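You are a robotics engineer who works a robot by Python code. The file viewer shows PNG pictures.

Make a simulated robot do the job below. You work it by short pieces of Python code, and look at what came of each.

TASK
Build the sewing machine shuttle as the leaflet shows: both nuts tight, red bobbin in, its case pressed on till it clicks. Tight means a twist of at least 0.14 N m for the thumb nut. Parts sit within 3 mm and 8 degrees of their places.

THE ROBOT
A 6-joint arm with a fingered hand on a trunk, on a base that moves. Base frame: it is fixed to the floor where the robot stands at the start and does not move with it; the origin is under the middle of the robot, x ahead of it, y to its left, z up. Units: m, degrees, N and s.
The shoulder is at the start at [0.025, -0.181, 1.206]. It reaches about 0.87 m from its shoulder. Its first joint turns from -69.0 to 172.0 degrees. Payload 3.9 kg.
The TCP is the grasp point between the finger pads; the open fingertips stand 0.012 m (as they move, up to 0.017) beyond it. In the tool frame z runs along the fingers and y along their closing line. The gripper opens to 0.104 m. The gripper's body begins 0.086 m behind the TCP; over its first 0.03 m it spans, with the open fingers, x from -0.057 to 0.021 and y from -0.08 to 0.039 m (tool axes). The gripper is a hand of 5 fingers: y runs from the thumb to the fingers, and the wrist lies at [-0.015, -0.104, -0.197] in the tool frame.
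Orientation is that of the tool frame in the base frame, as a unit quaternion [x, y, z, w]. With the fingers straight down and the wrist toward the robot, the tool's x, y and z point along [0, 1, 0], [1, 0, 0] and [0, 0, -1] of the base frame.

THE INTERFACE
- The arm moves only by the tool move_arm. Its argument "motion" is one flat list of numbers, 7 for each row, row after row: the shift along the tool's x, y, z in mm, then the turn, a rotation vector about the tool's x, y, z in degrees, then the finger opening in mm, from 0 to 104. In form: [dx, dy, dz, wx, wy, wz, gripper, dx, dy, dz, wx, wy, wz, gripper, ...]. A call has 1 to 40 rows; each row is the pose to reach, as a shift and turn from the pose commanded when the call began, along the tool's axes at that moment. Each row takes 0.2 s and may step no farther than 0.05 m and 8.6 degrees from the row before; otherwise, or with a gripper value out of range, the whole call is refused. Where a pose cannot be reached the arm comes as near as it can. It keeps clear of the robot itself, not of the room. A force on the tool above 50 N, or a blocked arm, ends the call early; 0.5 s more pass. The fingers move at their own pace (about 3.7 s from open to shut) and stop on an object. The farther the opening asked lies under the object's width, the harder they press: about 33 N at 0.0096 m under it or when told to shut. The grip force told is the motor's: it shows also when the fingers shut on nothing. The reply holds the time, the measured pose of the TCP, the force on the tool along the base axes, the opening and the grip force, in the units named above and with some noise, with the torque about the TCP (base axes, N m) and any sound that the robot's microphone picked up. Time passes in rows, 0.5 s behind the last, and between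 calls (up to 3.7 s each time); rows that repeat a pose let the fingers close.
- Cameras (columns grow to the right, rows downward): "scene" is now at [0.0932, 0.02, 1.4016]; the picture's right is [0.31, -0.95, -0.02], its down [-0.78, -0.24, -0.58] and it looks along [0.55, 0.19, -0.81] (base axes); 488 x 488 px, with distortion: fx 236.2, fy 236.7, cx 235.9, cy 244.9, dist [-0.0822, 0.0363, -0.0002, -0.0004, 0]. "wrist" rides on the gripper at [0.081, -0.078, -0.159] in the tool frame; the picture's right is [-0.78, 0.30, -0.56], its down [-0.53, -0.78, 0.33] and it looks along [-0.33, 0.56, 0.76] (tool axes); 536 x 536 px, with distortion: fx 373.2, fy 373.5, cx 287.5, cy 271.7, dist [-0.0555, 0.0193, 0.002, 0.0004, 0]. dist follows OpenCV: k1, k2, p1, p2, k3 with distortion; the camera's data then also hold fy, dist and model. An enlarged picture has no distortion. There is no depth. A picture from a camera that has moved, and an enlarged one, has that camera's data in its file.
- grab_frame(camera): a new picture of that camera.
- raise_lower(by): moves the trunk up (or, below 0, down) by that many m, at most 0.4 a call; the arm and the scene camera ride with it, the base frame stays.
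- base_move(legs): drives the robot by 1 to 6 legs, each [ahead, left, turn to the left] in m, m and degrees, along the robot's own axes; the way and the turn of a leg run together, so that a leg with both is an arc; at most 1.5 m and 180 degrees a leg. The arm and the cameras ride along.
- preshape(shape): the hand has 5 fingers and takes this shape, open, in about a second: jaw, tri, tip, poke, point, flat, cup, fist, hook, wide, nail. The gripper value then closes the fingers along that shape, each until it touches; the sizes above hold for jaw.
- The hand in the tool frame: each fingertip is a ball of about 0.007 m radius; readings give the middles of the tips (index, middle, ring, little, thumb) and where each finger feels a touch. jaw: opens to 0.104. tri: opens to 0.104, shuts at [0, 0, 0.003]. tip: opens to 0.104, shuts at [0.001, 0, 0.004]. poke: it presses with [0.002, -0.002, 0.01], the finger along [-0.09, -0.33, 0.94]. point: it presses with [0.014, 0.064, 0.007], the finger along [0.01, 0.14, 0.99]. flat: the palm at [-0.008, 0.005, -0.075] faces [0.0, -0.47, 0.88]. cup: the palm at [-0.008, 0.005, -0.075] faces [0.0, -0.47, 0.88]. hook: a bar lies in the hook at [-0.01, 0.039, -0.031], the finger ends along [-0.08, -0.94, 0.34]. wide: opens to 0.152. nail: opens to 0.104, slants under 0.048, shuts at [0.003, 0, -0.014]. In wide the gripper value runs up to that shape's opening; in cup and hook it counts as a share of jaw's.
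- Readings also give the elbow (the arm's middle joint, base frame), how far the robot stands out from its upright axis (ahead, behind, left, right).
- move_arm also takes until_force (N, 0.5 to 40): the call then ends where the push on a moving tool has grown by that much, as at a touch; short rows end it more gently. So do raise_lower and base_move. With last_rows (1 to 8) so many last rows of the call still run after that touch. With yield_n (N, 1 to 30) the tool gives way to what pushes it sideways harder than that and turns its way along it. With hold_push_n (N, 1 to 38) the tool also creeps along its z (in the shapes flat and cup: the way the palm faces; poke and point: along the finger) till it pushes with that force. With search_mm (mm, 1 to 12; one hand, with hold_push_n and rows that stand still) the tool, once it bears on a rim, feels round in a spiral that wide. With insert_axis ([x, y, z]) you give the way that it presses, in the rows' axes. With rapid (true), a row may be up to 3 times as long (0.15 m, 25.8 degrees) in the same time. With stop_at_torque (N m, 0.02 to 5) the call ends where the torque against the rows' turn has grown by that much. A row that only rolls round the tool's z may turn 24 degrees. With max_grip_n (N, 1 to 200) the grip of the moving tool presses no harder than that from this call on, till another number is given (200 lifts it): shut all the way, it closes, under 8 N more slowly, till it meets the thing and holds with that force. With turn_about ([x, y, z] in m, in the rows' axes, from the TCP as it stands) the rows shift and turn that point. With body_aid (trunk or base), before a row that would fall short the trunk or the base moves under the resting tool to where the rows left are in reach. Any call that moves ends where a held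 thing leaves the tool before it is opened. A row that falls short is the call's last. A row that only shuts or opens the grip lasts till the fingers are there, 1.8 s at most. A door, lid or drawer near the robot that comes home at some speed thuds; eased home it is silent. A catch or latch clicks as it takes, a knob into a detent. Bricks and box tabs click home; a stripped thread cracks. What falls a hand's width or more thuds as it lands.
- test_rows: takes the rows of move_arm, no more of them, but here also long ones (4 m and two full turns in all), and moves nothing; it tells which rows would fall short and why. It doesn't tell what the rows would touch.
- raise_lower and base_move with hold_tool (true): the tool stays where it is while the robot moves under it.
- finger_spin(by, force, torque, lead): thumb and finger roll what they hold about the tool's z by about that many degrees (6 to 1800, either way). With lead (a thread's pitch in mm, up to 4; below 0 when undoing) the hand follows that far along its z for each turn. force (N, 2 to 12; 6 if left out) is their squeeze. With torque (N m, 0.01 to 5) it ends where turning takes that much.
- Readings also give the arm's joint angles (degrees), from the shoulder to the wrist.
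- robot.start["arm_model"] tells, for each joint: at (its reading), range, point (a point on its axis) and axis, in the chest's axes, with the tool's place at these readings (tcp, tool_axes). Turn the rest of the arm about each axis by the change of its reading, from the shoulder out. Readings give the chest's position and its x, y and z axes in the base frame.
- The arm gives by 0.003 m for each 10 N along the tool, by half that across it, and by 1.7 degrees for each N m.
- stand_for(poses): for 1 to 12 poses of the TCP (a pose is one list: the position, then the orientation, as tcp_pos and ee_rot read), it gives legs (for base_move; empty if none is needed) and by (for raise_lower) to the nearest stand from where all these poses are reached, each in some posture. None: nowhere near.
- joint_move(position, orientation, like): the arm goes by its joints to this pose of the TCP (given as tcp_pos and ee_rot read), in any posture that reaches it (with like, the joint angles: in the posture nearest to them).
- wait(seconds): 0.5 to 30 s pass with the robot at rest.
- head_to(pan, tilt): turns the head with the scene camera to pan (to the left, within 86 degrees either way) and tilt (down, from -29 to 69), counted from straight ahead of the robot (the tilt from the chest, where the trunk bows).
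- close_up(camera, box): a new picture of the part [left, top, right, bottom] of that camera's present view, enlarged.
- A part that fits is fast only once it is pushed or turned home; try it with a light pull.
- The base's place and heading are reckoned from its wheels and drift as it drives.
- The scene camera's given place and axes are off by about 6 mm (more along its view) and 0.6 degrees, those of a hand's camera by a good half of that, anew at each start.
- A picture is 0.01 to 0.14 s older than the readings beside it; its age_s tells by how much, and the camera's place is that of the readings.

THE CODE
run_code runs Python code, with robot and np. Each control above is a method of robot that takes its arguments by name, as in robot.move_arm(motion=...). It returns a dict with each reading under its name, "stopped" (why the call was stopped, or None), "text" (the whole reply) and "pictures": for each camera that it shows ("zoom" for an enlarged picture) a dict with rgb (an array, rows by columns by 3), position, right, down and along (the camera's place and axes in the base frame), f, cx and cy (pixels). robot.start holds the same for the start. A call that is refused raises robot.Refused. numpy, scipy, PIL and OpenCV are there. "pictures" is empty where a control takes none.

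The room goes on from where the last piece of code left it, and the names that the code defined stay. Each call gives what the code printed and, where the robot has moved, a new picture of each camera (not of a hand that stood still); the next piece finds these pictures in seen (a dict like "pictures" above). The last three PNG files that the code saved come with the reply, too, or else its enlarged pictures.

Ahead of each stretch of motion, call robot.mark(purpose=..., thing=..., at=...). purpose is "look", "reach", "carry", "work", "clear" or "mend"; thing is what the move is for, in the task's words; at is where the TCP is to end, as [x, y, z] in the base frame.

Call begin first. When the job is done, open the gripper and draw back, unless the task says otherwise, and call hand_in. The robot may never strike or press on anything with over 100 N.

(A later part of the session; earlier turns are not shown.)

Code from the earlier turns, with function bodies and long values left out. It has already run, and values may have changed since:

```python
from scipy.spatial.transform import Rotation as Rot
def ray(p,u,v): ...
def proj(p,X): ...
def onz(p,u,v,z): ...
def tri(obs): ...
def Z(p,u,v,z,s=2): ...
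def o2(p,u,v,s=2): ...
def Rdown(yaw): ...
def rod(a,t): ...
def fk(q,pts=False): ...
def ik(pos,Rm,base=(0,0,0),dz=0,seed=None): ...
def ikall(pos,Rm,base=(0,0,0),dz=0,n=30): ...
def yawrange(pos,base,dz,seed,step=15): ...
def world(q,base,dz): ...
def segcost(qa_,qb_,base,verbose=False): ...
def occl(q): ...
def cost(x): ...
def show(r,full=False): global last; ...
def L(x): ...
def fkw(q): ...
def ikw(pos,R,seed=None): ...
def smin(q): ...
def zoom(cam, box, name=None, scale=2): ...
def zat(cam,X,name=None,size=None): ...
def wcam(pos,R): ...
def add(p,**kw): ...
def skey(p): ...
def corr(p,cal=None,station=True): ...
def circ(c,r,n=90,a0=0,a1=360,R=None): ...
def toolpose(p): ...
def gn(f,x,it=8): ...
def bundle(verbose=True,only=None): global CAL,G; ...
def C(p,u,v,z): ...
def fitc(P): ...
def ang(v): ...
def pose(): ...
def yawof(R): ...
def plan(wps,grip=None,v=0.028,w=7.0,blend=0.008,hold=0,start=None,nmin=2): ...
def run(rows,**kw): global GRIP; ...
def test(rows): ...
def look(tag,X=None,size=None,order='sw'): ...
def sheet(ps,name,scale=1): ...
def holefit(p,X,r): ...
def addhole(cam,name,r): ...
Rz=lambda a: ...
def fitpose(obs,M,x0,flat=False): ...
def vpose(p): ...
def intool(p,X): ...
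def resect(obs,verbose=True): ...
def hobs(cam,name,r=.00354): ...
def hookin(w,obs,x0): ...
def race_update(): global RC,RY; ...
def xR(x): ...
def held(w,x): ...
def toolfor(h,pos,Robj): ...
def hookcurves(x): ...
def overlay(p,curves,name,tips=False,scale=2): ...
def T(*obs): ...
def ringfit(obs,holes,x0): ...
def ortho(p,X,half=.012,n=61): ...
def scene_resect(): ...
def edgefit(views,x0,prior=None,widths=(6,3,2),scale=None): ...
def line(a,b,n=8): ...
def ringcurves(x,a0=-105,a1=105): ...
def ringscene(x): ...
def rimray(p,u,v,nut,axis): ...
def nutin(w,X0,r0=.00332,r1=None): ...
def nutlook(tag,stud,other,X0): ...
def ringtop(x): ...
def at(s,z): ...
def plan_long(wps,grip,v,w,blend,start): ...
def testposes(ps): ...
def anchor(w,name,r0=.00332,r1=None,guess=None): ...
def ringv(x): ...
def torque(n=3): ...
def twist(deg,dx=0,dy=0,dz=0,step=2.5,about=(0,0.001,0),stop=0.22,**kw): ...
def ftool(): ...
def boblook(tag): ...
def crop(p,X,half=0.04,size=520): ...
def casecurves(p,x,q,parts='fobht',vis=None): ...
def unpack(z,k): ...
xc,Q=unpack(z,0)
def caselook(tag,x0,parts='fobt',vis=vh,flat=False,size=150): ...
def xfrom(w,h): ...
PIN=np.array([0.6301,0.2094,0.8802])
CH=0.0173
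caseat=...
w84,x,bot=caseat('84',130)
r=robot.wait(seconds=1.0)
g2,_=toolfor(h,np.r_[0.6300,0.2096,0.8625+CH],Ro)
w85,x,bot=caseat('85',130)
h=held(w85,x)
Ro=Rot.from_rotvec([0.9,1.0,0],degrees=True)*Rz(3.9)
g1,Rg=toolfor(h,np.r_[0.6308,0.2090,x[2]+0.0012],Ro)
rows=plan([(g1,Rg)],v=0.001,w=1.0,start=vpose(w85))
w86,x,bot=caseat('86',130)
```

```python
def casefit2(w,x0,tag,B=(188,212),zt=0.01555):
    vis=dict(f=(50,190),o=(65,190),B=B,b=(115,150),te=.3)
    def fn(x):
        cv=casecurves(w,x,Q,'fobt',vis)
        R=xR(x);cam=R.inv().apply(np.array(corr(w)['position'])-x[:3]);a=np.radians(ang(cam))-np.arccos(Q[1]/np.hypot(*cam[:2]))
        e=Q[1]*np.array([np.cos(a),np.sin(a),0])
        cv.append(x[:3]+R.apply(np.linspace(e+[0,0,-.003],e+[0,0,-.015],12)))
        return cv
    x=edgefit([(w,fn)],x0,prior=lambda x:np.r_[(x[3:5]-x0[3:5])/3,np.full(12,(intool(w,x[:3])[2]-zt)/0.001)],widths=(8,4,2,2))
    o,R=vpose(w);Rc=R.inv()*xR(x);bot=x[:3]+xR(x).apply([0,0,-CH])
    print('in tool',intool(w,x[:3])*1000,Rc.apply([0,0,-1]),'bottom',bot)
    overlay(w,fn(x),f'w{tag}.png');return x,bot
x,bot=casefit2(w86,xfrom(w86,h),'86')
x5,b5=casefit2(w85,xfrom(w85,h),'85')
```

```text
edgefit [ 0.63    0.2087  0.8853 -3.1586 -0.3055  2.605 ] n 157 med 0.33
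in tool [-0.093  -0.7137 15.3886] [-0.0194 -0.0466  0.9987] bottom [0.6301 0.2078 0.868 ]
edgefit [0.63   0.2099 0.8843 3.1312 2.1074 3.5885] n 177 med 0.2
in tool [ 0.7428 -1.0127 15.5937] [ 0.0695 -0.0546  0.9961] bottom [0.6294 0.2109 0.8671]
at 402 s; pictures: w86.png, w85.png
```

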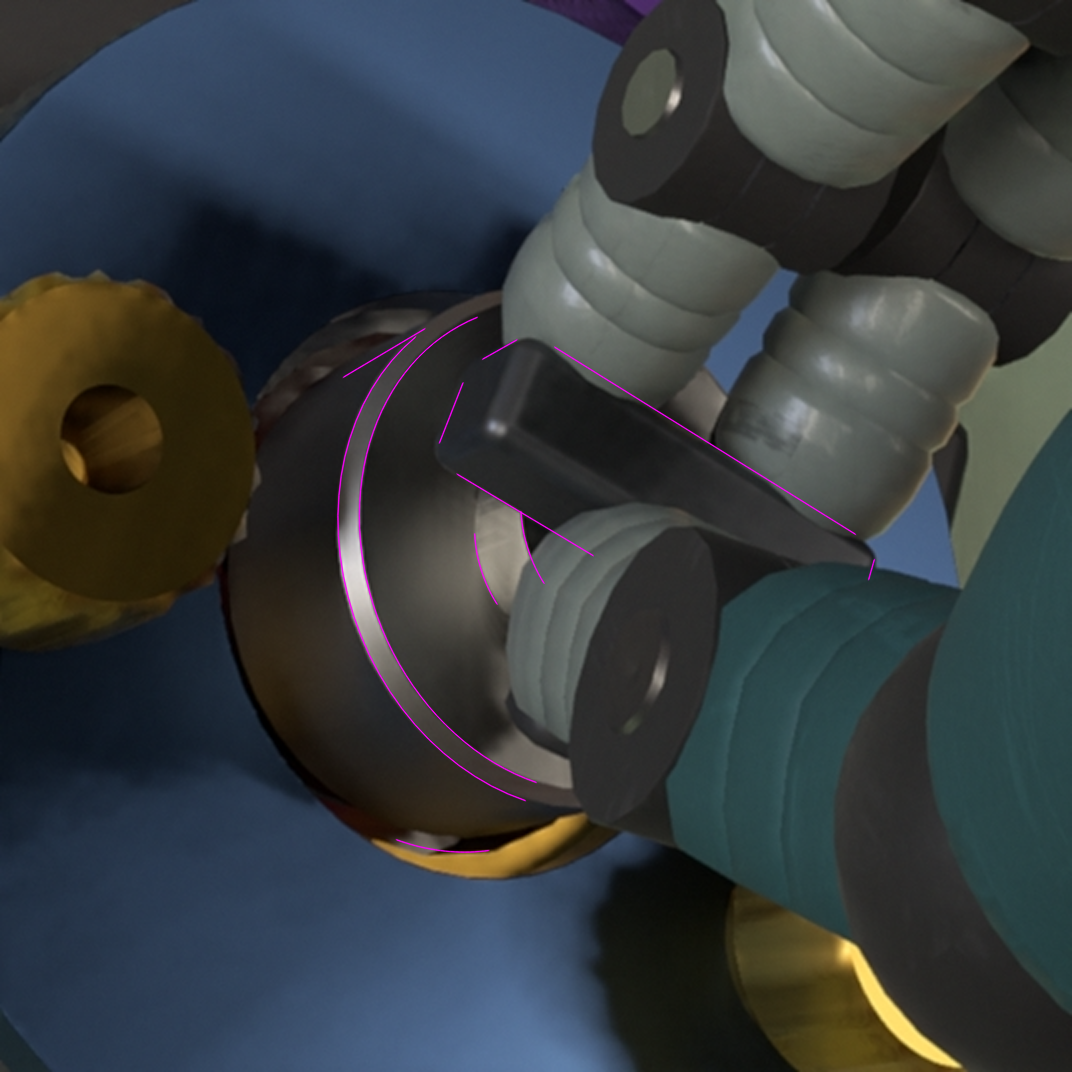

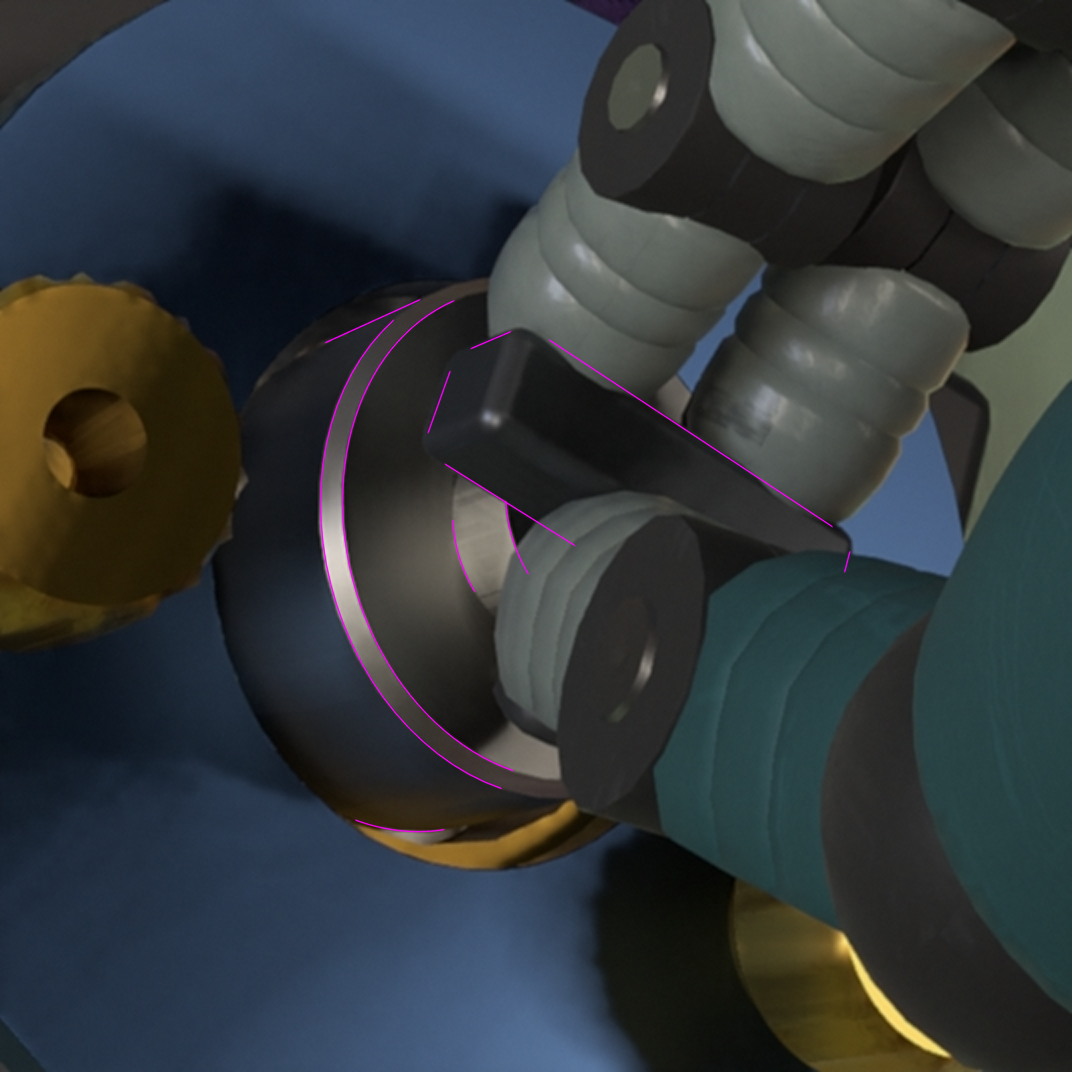

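```python
x0=x.copy();x0[3:5]=[-1.0,-1.5]
x,bot=casefit2(w86,x0,'86',B=(140,210))
# driver's inner edge seen in this picture
P=np.array([C(w86,u,v,0.8684) for u,v in [(420,853),(490,851),(570,815)]]);print(P,np.linalg.norm(P[:,:2]-bot[:2],axis=1)*1000,[ang(p-bot) for p in P])
```

```text
edgefit [ 0.6304  0.2088  0.8851 -1.7164 -2.6628  3.1172] n 163 med 0.18
in tool [-0.0367 -0.3678 15.5419] [ 0.0031 -0.004   1.    ] bottom [0.6312 0.2083 0.8678]
[[0.6128 0.2026 0.8684]
 [0.6157 0.1977 0.8684]
 [0.6212 0.1928 0.8684]] [19.2212 18.7952 18.4664] [np.float64(-162.8461770514747), np.float64(-145.58059983009846), np.float64(-122.77584140732564)]
at 402 s; pictures: w86.png
```

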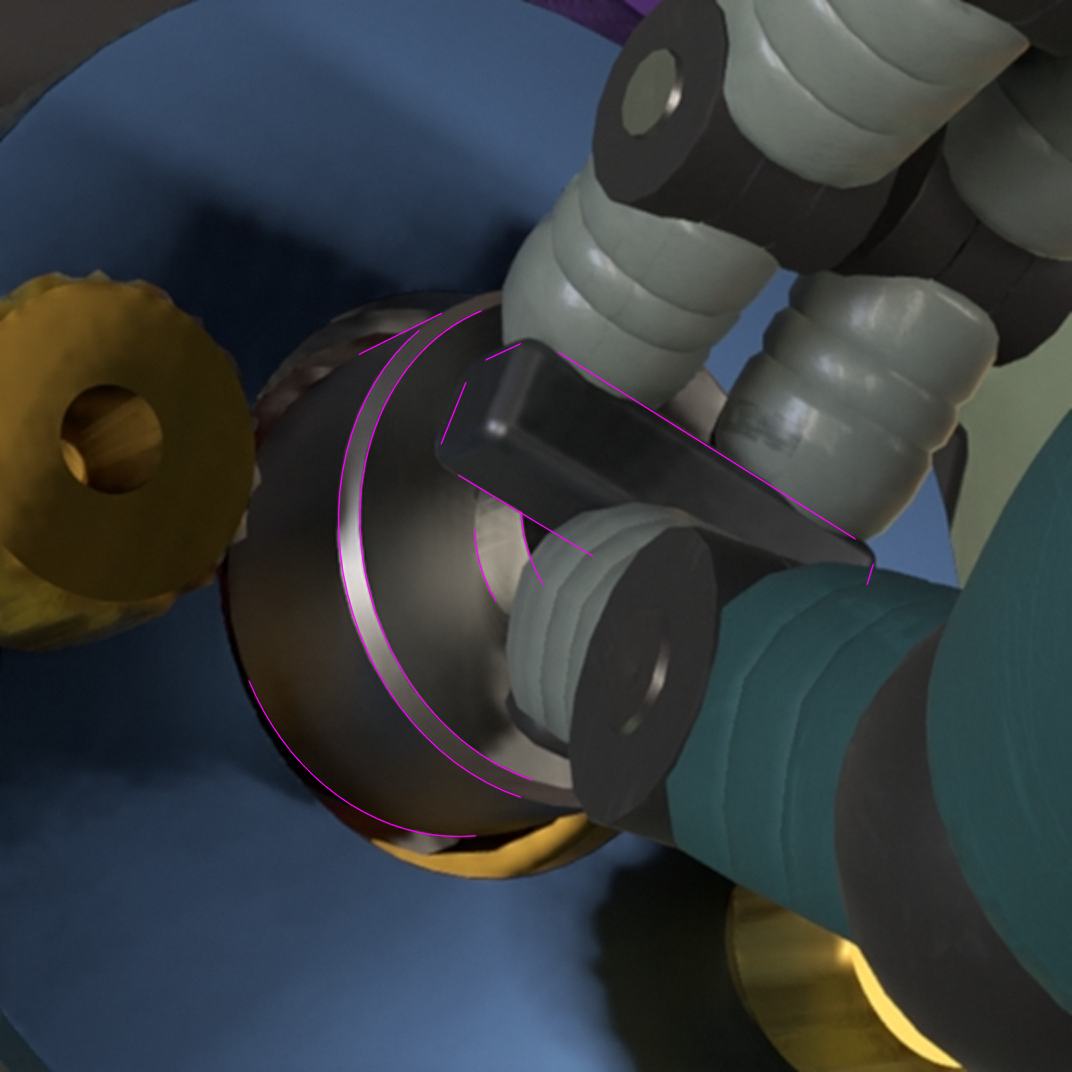

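```python
h=held(w86,x)
AX=np.array([0.6306,0.2089])
Ro=Rot.from_rotvec([-0.2,-0.3,0],degrees=True)*Rz(4.2)
g1,Rg=toolfor(h,np.r_[AX,x[2]-0.002],Ro)
g2,_=toolfor(h,np.r_[AX,0.8635+CH],Ro)
rows=plan([(g1,Rg),(g2,None)],v=0.001,w=0.8,blend=0.0003,start=vpose(w86))
run(rows,until_force=4)
def caseat2(tag,B=(195,212)):
    w=zat('wrist',pose()[0]);ob=hobs('wrist','white')+hobs('wrist','nutL',.00332);resect(ob)
    x0=xfrom(w,h);w=zat('wrist',x0[:3],None,130);x,bot=casefit2(w,x0,tag,B);print('tool',vpose(w)[0]);return w,x,bot
w87,x,bot=caseat2('87')
```

```text
t: 404.3
tcp_pos: [0.6312, 0.209, 0.9021]
ee_rot: [0.676, 0.737, 0.001, 0.008]
wrist_force: [0.1, -0.6, 1.1]
torque: [0.0, 0.01, -0.02]
grip_width: 0.0045
gripper_force: 8.8
fingertips: [[0.0092, 0.0084, 0.0037], [-0.0081, 0.0085, 0.0038], [-0.0244, -0.005, -0.0659], [-0.0368, -0.0057, -0.0713], [0.0003, -0.0098, 0.0033]]
touch: [[0.0099, 0.0029, 0.004], [-0.009, 0.0043, 0.0053], -, -, [-0.0005, -0.0044, 0.0025]]
joint angles: [25.8, 20.3, 0.0, 81.0, 21.4, -69.2, -4.9]
joints allow a turn about the tool's z of: [120.0, -60.0]
stopped in row 8: the force on the tool changed by as much as was asked; the commanded pose now lies on the row's line, as far along as the tool got
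stopped: stopped in row 8: the force on the tool changed by as much as was asked; the commanded pose now lies on the row's line, as far along as the tool got
pose [0.6302 0.2095 0.9007] yaw 5.03 z [ 0.0143 -0.0098 -0.9998]
resect [ 0.47 -0.41  1.44 -0.3   0.44 -0.09] res [ 0.1  0.3 -0.  -0.3]
edgefit [ 0.6316  0.2087  0.8846 -0.1583 -1.7913  5.7209] n 176 med 0.19
in tool [ 0.062  -0.0559 15.4687] [0.0063 0.0176 0.9998] bottom [0.6321 0.2087 0.8673]
tool [0.6314 0.2088 0.9001]
at 404 s; pictures: scene, wrist, w87.png
```

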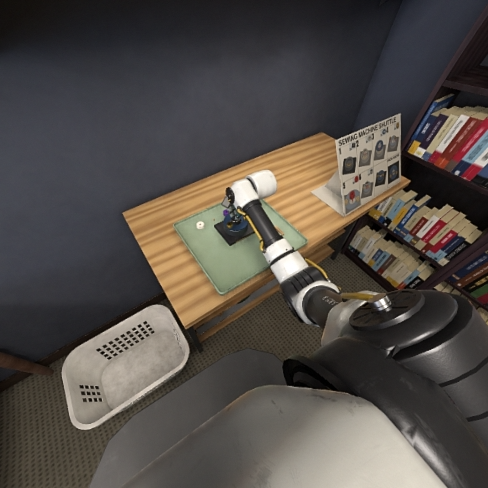

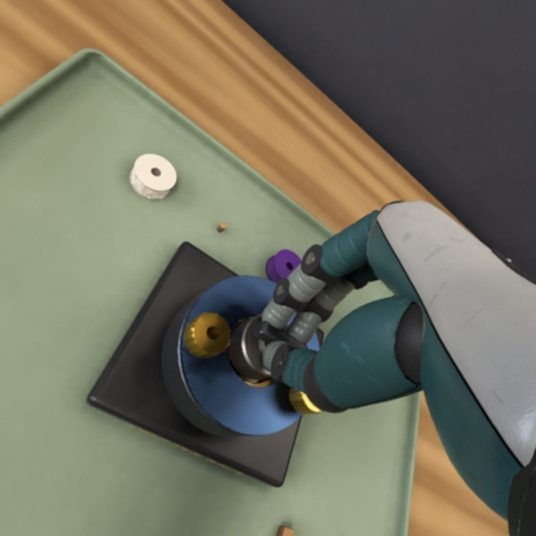

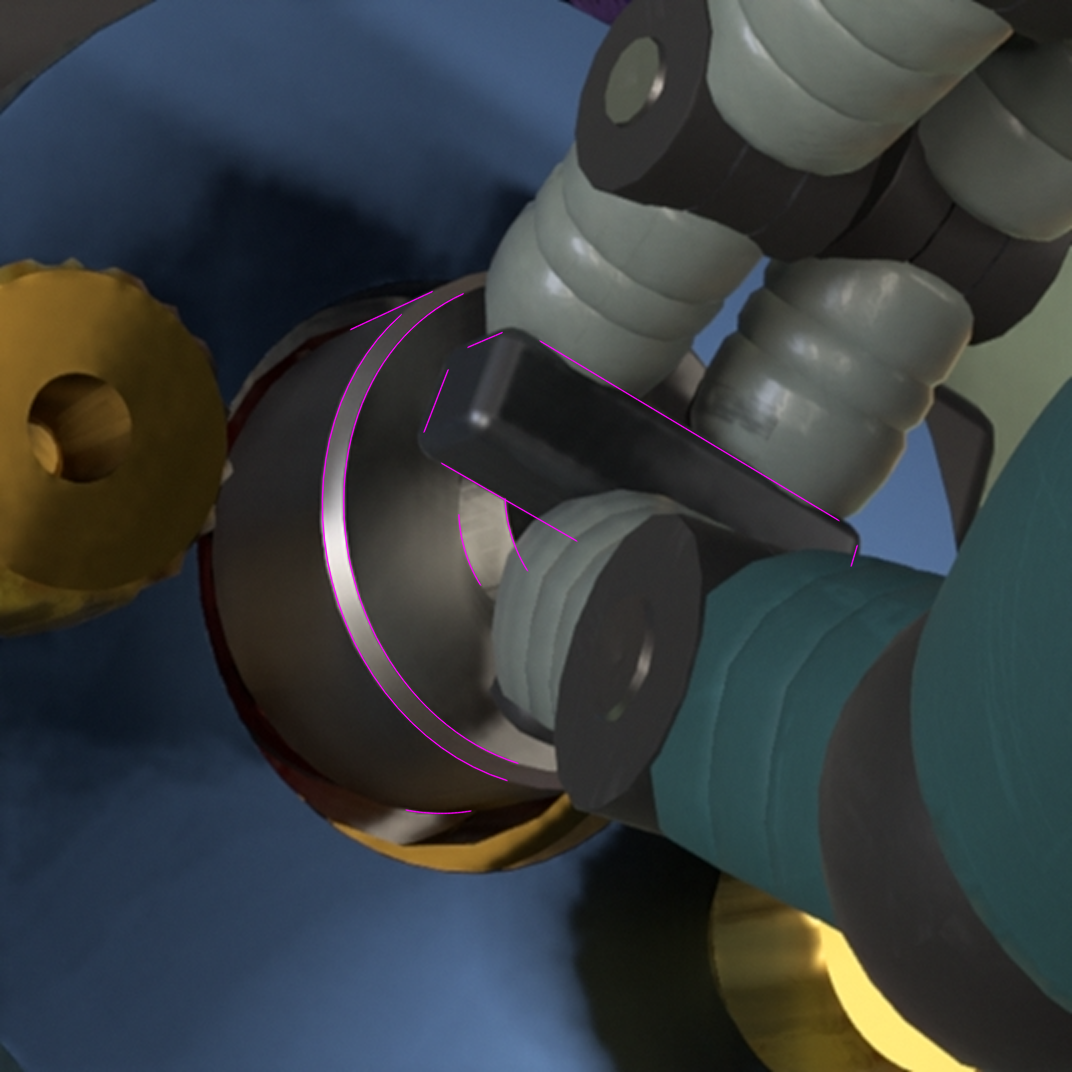

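```python
o,R=vpose(w87)
Rn=Rot.from_rotvec([0.3,0.4,-1.0],degrees=True)*R
rows=plan([(o+[-0.0008,0.0004,0.0],Rn)],v=0.0005,w=0.6,start=(o,R))
run(np.vstack([rows,rows[-1:]]))
w88,x,bot=caseat2('88',B=(170,212))
```

```text
t: 405.5
tcp_pos: [0.6309, 0.2103, 0.9015]
ee_rot: [0.684, 0.73, 0.0, 0.002]
wrist_force: [-0.3, 0.3, -0.9]
torque: [0.0, 0.02, -0.02]
grip_width: 0.0045
gripper_force: 8.4
fingertips: [[0.0092, 0.0084, 0.0037], [-0.0081, 0.0085, 0.0038], [-0.0244, -0.005, -0.0659], [-0.0368, -0.0057, -0.0713], [0.0003, -0.0098, 0.0033]]
touch: [[0.0089, 0.003, 0.0039], [-0.0079, 0.0045, 0.004], -, -, [-0.0003, -0.0047, 0.0032]]
joint angles: [25.9, 20.0, 0.0, 81.0, 20.5, -69.9, -3.4]
joints allow a turn about the tool's z of: [110.0, -60.0]
stopped: None
pose [0.6288 0.209  0.8996] yaw 3.71 z [ 0.0043 -0.003  -1.    ]
resect [-0.04 -1.79  1.1   0.32  0.11 -0.05] res [ 0.   0.2 -0.  -0.3]
edgefit [ 0.6307  0.2099  0.8839  0.7698 -0.1531  4.5339] n 175 med 0.2
in tool [ 0.193  -0.2564 15.5155] [ 0.0166 -0.001   0.9999] bottom [0.6307 0.2102 0.8666]
tool [0.6309 0.2098 0.8994]
at 406 s; pictures: scene, wrist, w88.png
```

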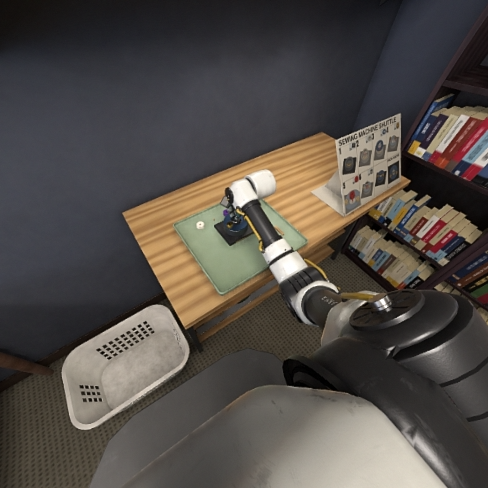

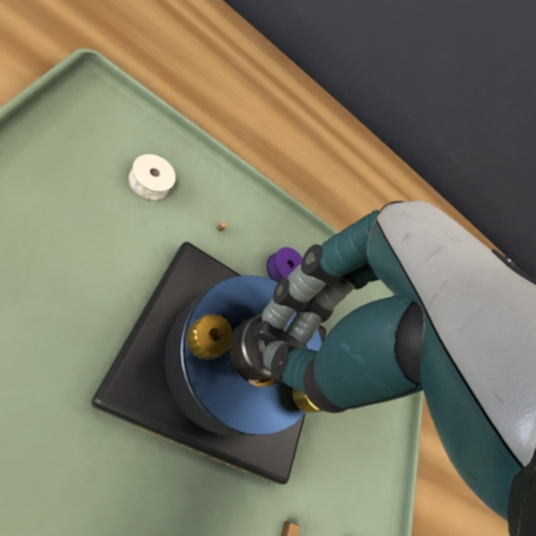

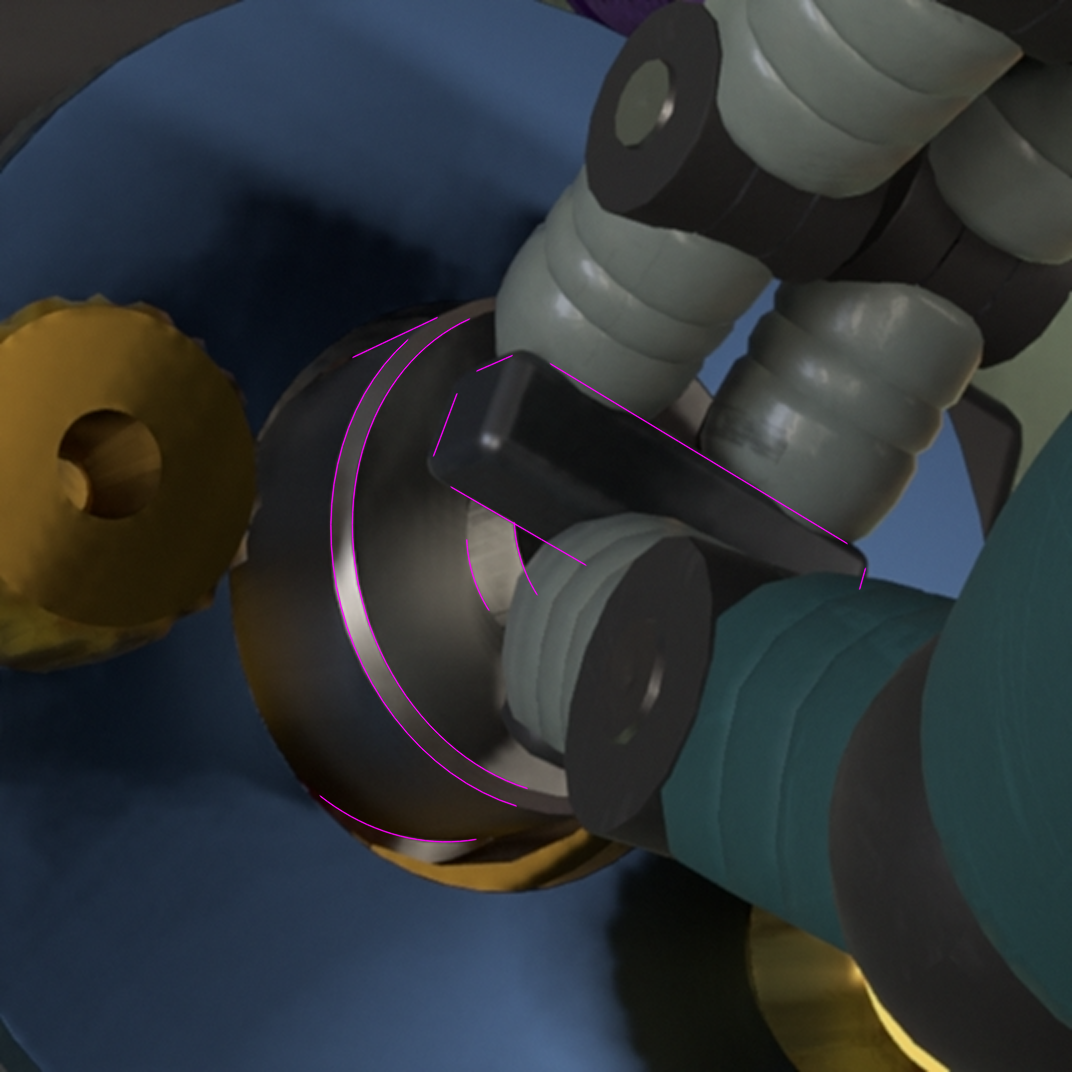

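```python
h=held(w88,x);o,R=vpose(w88)
robot.mark(purpose='work',thing='bobbin case',at=[0.6305,0.2095,0.891])
rows=plan([(o+[-0.0001,-0.0004,-0.002],None),(o+[-0.0001,-0.0005,-0.0095],None)],v=0.001,w=0.6,blend=0.0003,start=(o,R))
run(rows,until_force=4.5)
w89,x,bot=caseat2('89',B=(205,212))
```

```text
t: 408.2
tcp_pos: [0.6303, 0.2093, 0.8932]
ee_rot: [0.684, 0.73, 0.0, 0.002]
wrist_force: [-0.8, 0.4, 1.4]
torque: [0.02, -0.01, 0.0]
grip_width: 0.0045
gripper_force: 9.3
fingertips: [[0.0092, 0.0084, 0.0037], [-0.0081, 0.0085, 0.0038], [-0.0244, -0.005, -0.0659], [-0.0368, -0.0057, -0.0713], [0.0003, -0.0098, 0.0033]]
touch: [[0.0087, 0.0032, 0.0038], [-0.0074, 0.0038, 0.0039], -, -, [-0.0001, -0.0054, 0.0042]]
joint angles: [25.7, 19.8, 0.0, 79.8, 20.5, -68.5, -3.8]
joints allow a turn about the tool's z of: [110.0, -60.0]
stopped: None
pose [0.6289 0.2088 0.8922] yaw 3.72 z [ 0.0041 -0.0029 -1.    ]
resect [-0.15 -1.46  1.57  0.01  0.3   0.06] res [ 0.1  0.3 -0.1 -0.3]
edgefit [0.6306 0.2093 0.876  0.9562 0.1691 4.1042] n 173 med 0.26
in tool [ 0.2081 -0.2498 15.467 ] [ 0.0203 -0.0061  0.9998] bottom [0.6306 0.2096 0.8587]
tool [0.6308 0.2092 0.8914]
at 408 s; pictures: scene, wrist, w89.png
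```

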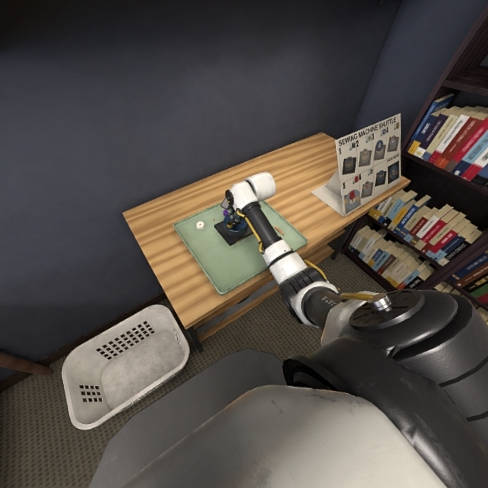

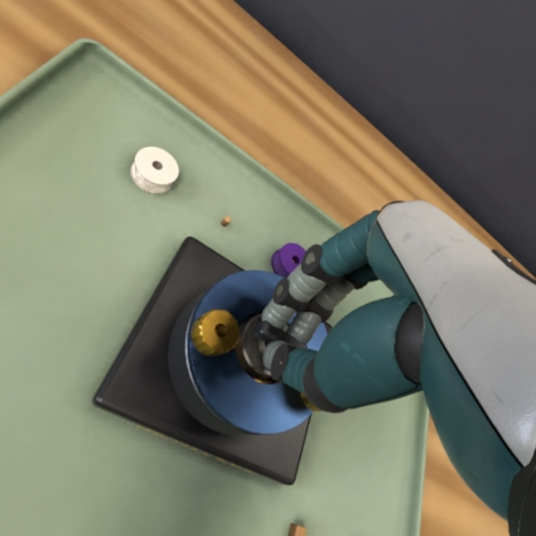

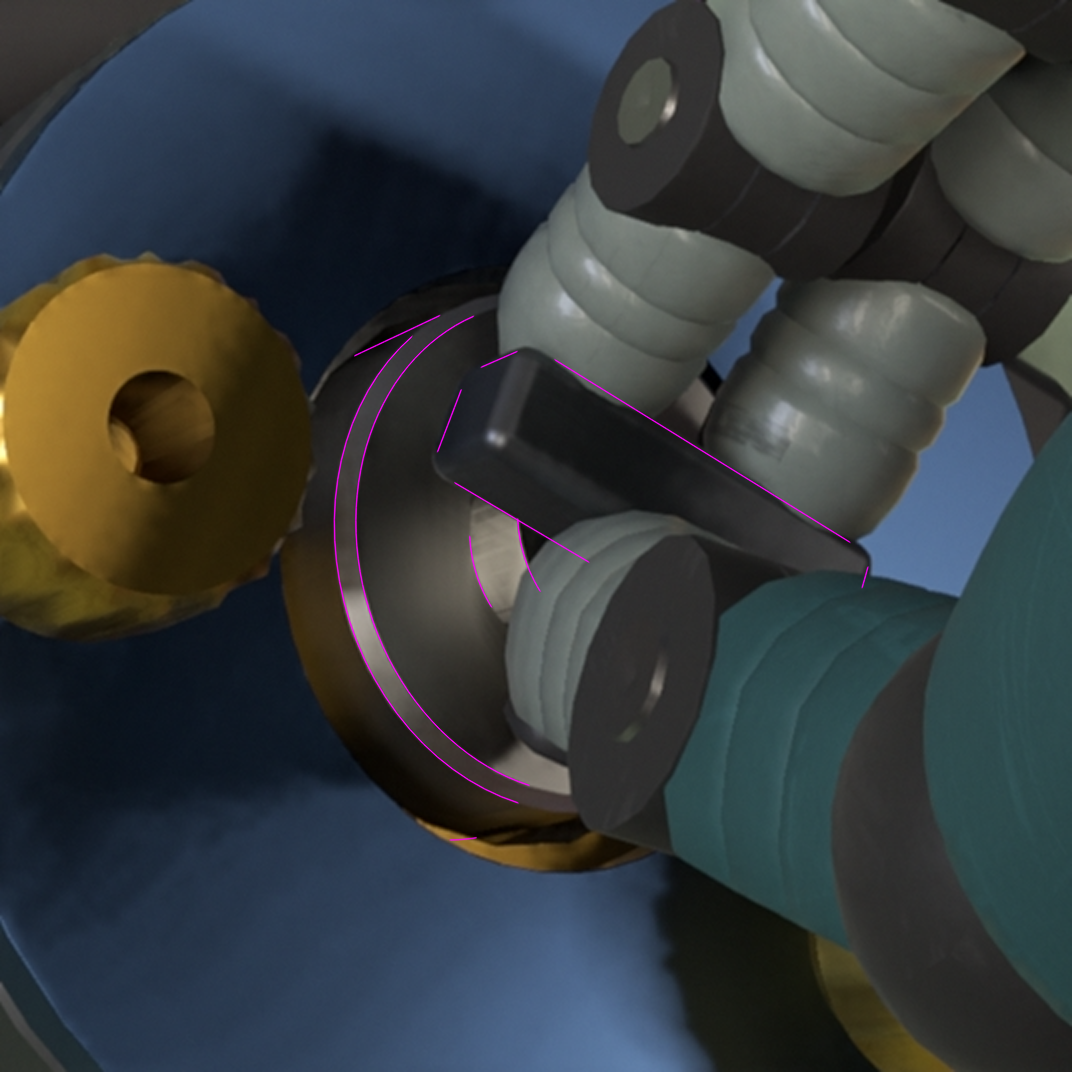

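```python
rows=[[0,0,0.7*k,0,0,0,0] for k in range(1,11)]
r=run(rows,until_force=9,max_grip_n=12)
print(r.keys())
w90,x,bot=caseat2('90',B=(205,212))
```

```text
t: 410.9
tcp_pos: [0.63, 0.2086, 0.8928]
ee_rot: [0.684, 0.73, 0.003, 0.005]
wrist_force: [-0.5, 1.4, 3.3]
torque: [-0.01, 0.03, -0.01]
grip_width: 0.0043
gripper_force: 11.7
fingertips: [[0.0092, 0.0084, 0.0037], [-0.0095, 0.0087, 0.0031], [-0.0244, -0.005, -0.0659], [-0.0368, -0.0057, -0.0713], [0.0003, -0.0098, 0.0033]]
touch: [[0.0083, 0.0035, 0.0042], [-0.0096, 0.0038, 0.0042], -, -, [0.0001, -0.0046, 0.0038]]
joint angles: [25.5, 19.8, 0.0, 79.8, 20.6, -67.9, -3.9]
joints allow a turn about the tool's z of: [110.0, -60.0]
heard: snap
stopped in row 10: the force on the tool changed by as much as was asked; the commanded pose now lies on the row's line, as far along as the tool got
stopped: stopped in row 10: the force on the tool changed by as much as was asked; the commanded pose now lies on the row's line, as far along as the tool got
pose [0.6306 0.2091 0.8904] yaw 3.69 z [ 0.0128 -0.0027 -0.9999]
dict_keys(['stopped', 'text', 't', 'tcp_pos', 'ee_rot', 'wrist_force', 'torque', 'grip_width', 'gripper_force', 'shape', 'fingertips', 'touch', 'joint angles', 'elbow', "joints allow a turn about the tool's z of", 'trunk travel left (down, up)', 'robot x, y, heading', 'stands out', 'chest position', 'chest axes', 'head pan, tilt', 'heard', 'stopped in row 10', 'pictures'])
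resect [ 0.03 -0.54  0.3   0.08 -0.27 -0.47] res [-0.2  0.2  0.2 -0.1]
edgefit [0.6312 0.209  0.8749 0.2678 0.0721 4.5979] n 176 med 0.27
in tool [-0.3337 -0.1877 15.3947] [ 0.0084 -0.0132  0.9999] bottom [0.6312 0.2091 0.8576]
tool [0.6312 0.2094 0.8903]
at 411 s; pictures: scene, wrist, w90.png
```

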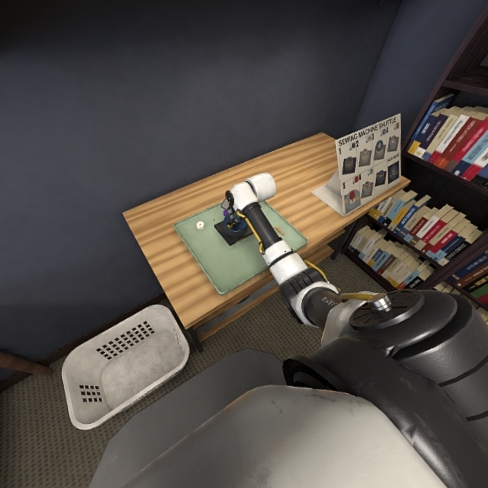

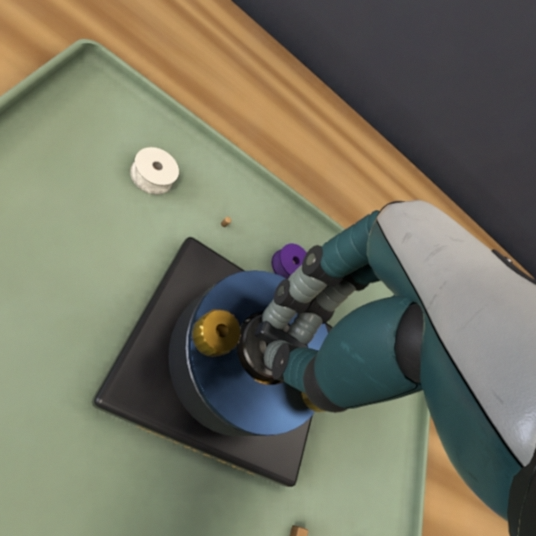

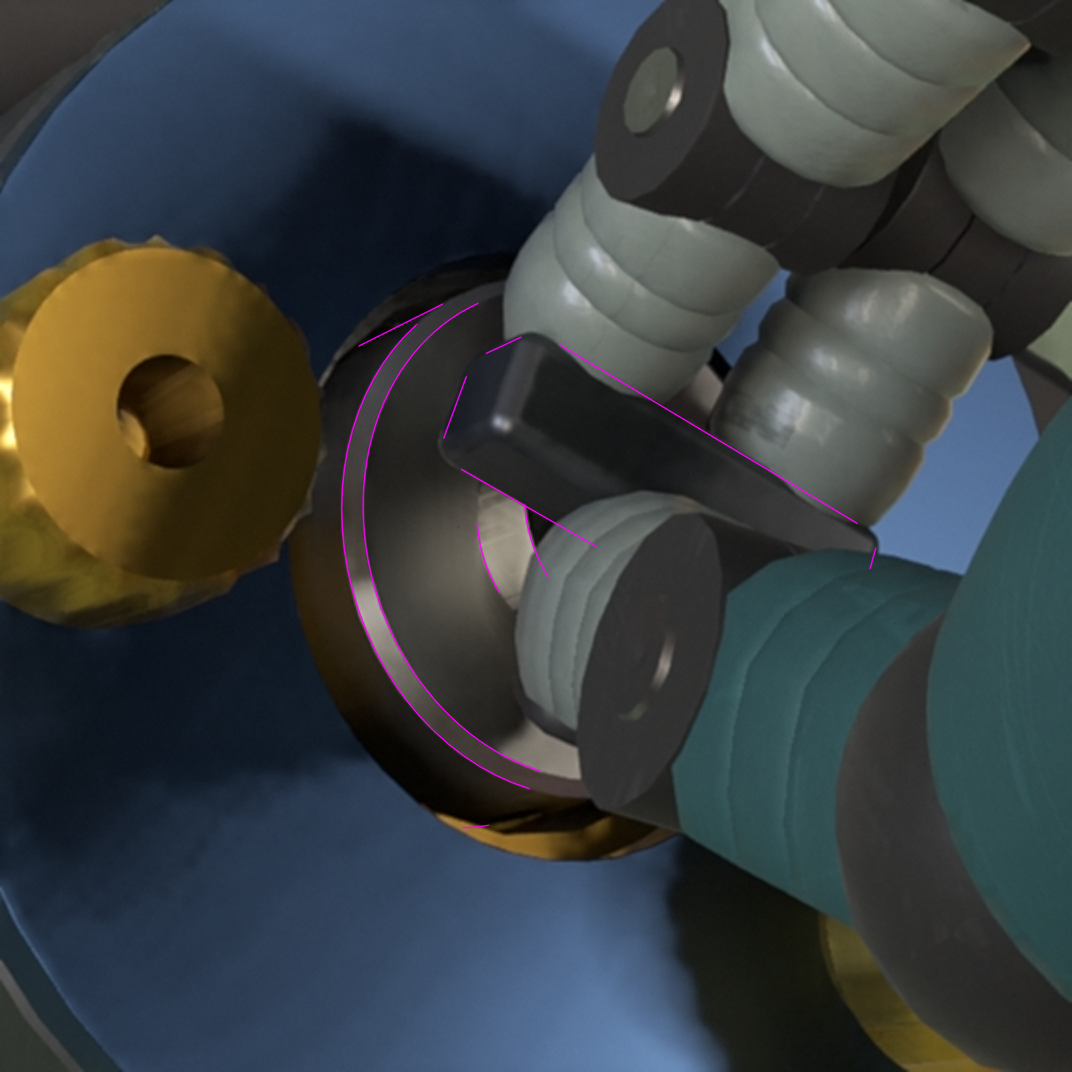

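```python
rows=[[0,0,-0.35*k,0,0,0,0] for k in range(1,15)]
r=run(rows,until_force=5)
r=robot.wait(seconds=0.5);print(r['mean force'],r.get('heard'))
w91,x,bot=caseat2('91',B=(205,212))
```

```text
t: 413.8
tcp_pos: [0.6306, 0.2092, 0.8943]
ee_rot: [0.683, 0.73, -0.002, 0.004]
wrist_force: [-0.5, 0.6, -4.0]
torque: [-0.02, -0.02, 0.01]
grip_width: 0.0039
gripper_force: 11.7
fingertips: [[0.0092, 0.0084, 0.0037], [-0.0095, 0.0087, 0.0031], [-0.0244, -0.005, -0.0659], [-0.0368, -0.0057, -0.0713], [0.0002, -0.0086, 0.0028]]
touch: [[0.0088, 0.0033, 0.0037], [-0.0088, 0.0038, 0.0041], -, -, [-0.0002, -0.0041, 0.0028]]
joint angles: [25.6, 19.7, 0.0, 80.2, 20.1, -68.7, -3.8]
joints allow a turn about the tool's z of: [110.0, -60.0]
stopped: None
pose [0.6298 0.21   0.892 ] yaw 3.77 z [ 0.0032 -0.009  -1.    ]
[0.31, 0.26, -3.57] None
resect [ 0.91 -0.2   0.51 -0.02  0.62  0.33] res [ 0.2 -0.  -0.1 -0. ]
edgefit [ 0.6304  0.2089  0.8767 -0.347   1.1934  4.3992] n 161 med 0.23
in tool [-0.1734 -0.3786 15.5673] [ 0.0052 -0.025   0.9997] bottom [0.63   0.2088 0.8595]
tool [0.6307 0.2092 0.8923]
at 414 s; pictures: scene, wrist, w91.png
```

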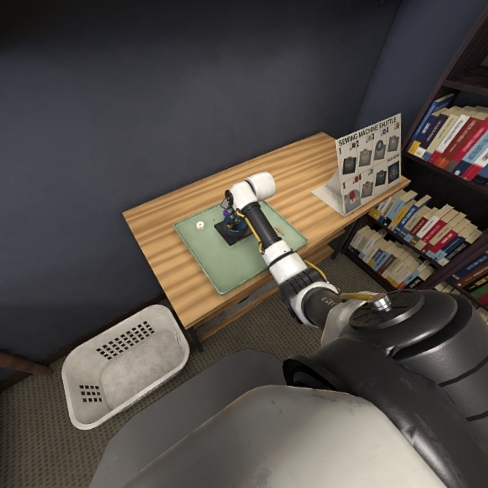

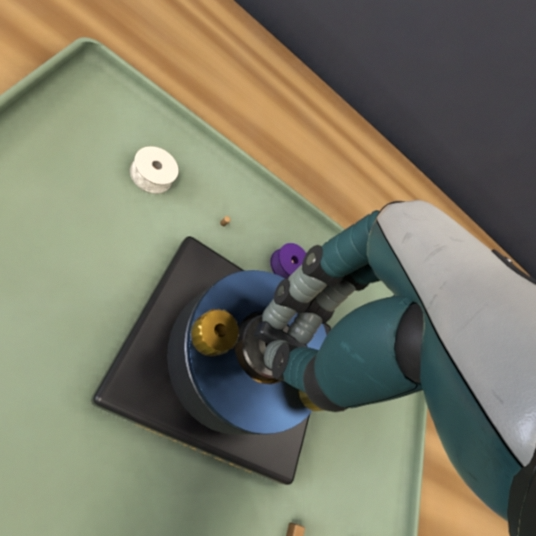

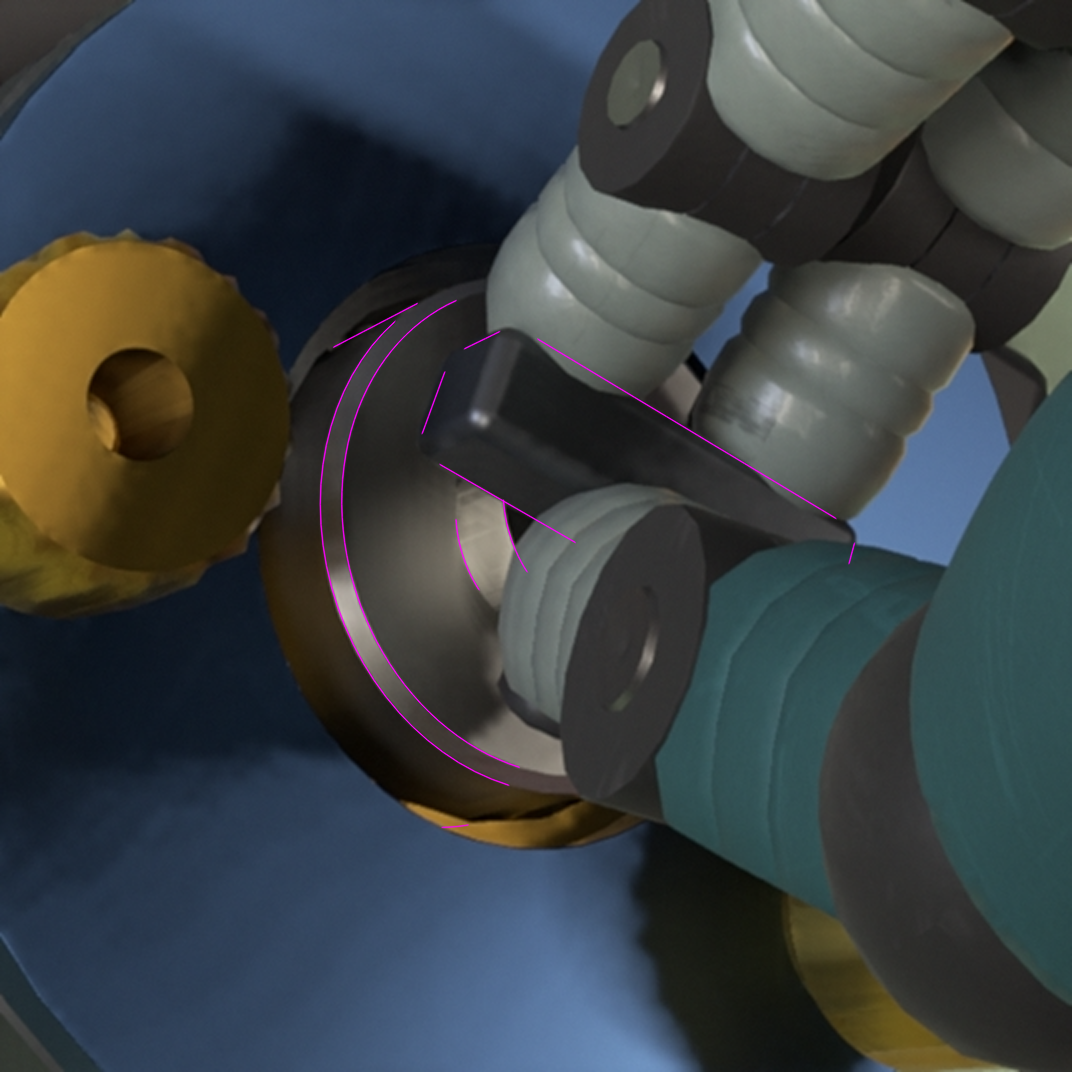

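```python
run([[0,0,a,0,0,0,0] for a in (1,2.2,3.3,4.2)],until_force=8)
p,R=pose()
end=np.array([0.58,0.08,0.98])
robot.mark(purpose='clear',thing='bobbin case',at=L(end))
run([[0,0,0,0,0,0,20]])
p,R=pose()
rows=plan([(p+[0,0,0.045],None),(end,Rdown(-5))],v=0.022,blend=0.008)
t=test(rows)
if t.startswith('every'):
    run(rows)
    sF=zat('scene',PIN,'sF.png');wF=zat('wrist',PIN,'wF.png',170)
```

```text
t: 415.5
tcp_pos: [0.631, 0.2101, 0.8917]
ee_rot: [0.683, 0.73, -0.002, 0.005]
wrist_force: [-1.4, -0.4, 1.7]
torque: [0.01, 0.0, 0.0]
grip_width: 0.0039
gripper_force: 11.6
fingertips: [[0.0092, 0.0084, 0.0037], [-0.0095, 0.0087, 0.0031], [-0.0244, -0.005, -0.0659], [-0.0368, -0.0057, -0.0713], [0.0002, -0.0086, 0.0028]]
touch: [[0.0086, 0.0039, 0.0041], [-0.009, 0.0043, 0.0034], -, -, [-0.0003, -0.0047, 0.0029]]
joint angles: [25.6, 19.6, 0.0, 79.8, 20.1, -68.3, -3.9]
joints allow a turn about the tool's z of: [110.0, -60.0]
stopped: None
pose [0.6296 0.2096 0.8914] yaw 3.88 z [ 0.007  -0.0081 -0.9999]
t: 416.8
tcp_pos: [0.629, 0.2092, 0.8913]
ee_rot: [0.683, 0.731, -0.002, 0.004]
wrist_force: [0.4, 0.3, -0.2]
mean force: [-0.6, -0.07, 0.48]
torque: [0.01, -0.02, 0.0]
grip_width: 0.0205
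gripper_force: 0.0
fingertips: [[0.0089, 0.0172, 0.0041], [-0.009, 0.0172, 0.0033], [-0.0249, -0.0063, -0.0577], [-0.0368, -0.0077, -0.0644], [-0.0017, -0.019, 0.0025]]
joint angles: [25.5, 19.6, 0.0, 79.9, 20.1, -68.3, -3.9]
joints allow a turn about the tool's z of: [110.0, -60.0]
stopped: None
pose [0.6296 0.2096 0.8916] yaw 3.78 z [ 0.0055 -0.0102 -0.9999]
every row is in reach
fingertips at the last pose, as now bent (base frame): [[0.598, 0.086, 0.976], [0.597, 0.068, 0.976], [0.571, 0.054, 1.038], [0.569, 0.042, 1.043], [0.561, 0.08, 0.977]]
t: 419.4
tcp_pos: [0.5809, 0.078, 0.9778]
ee_rot: [0.737, 0.676, 0.002, -0.002]
wrist_force: [0.5, -0.3, 0.3]
torque: [0.0, 0.0, -0.01]
grip_width: 0.0206
gripper_force: 0.1
fingertips: [[0.0089, 0.0172, 0.0041], [-0.009, 0.0172, 0.0033], [-0.0247, -0.007, -0.057], [-0.036, -0.0087, -0.0623], [-0.0017, -0.019, 0.0025]]
joint angles: [19.5, 44.1, 0.0, 90.2, 38.6, -72.7, 8.8]
joints allow a turn about the tool's z of: [130.0, -70.0]
stopped: None
pose [0.5796 0.081  0.9774] yaw -4.99 z [ 0.0003  0.0051 -1.    ]
at 419 s; pictures: scene, wrist, sF.png, wF.png
```

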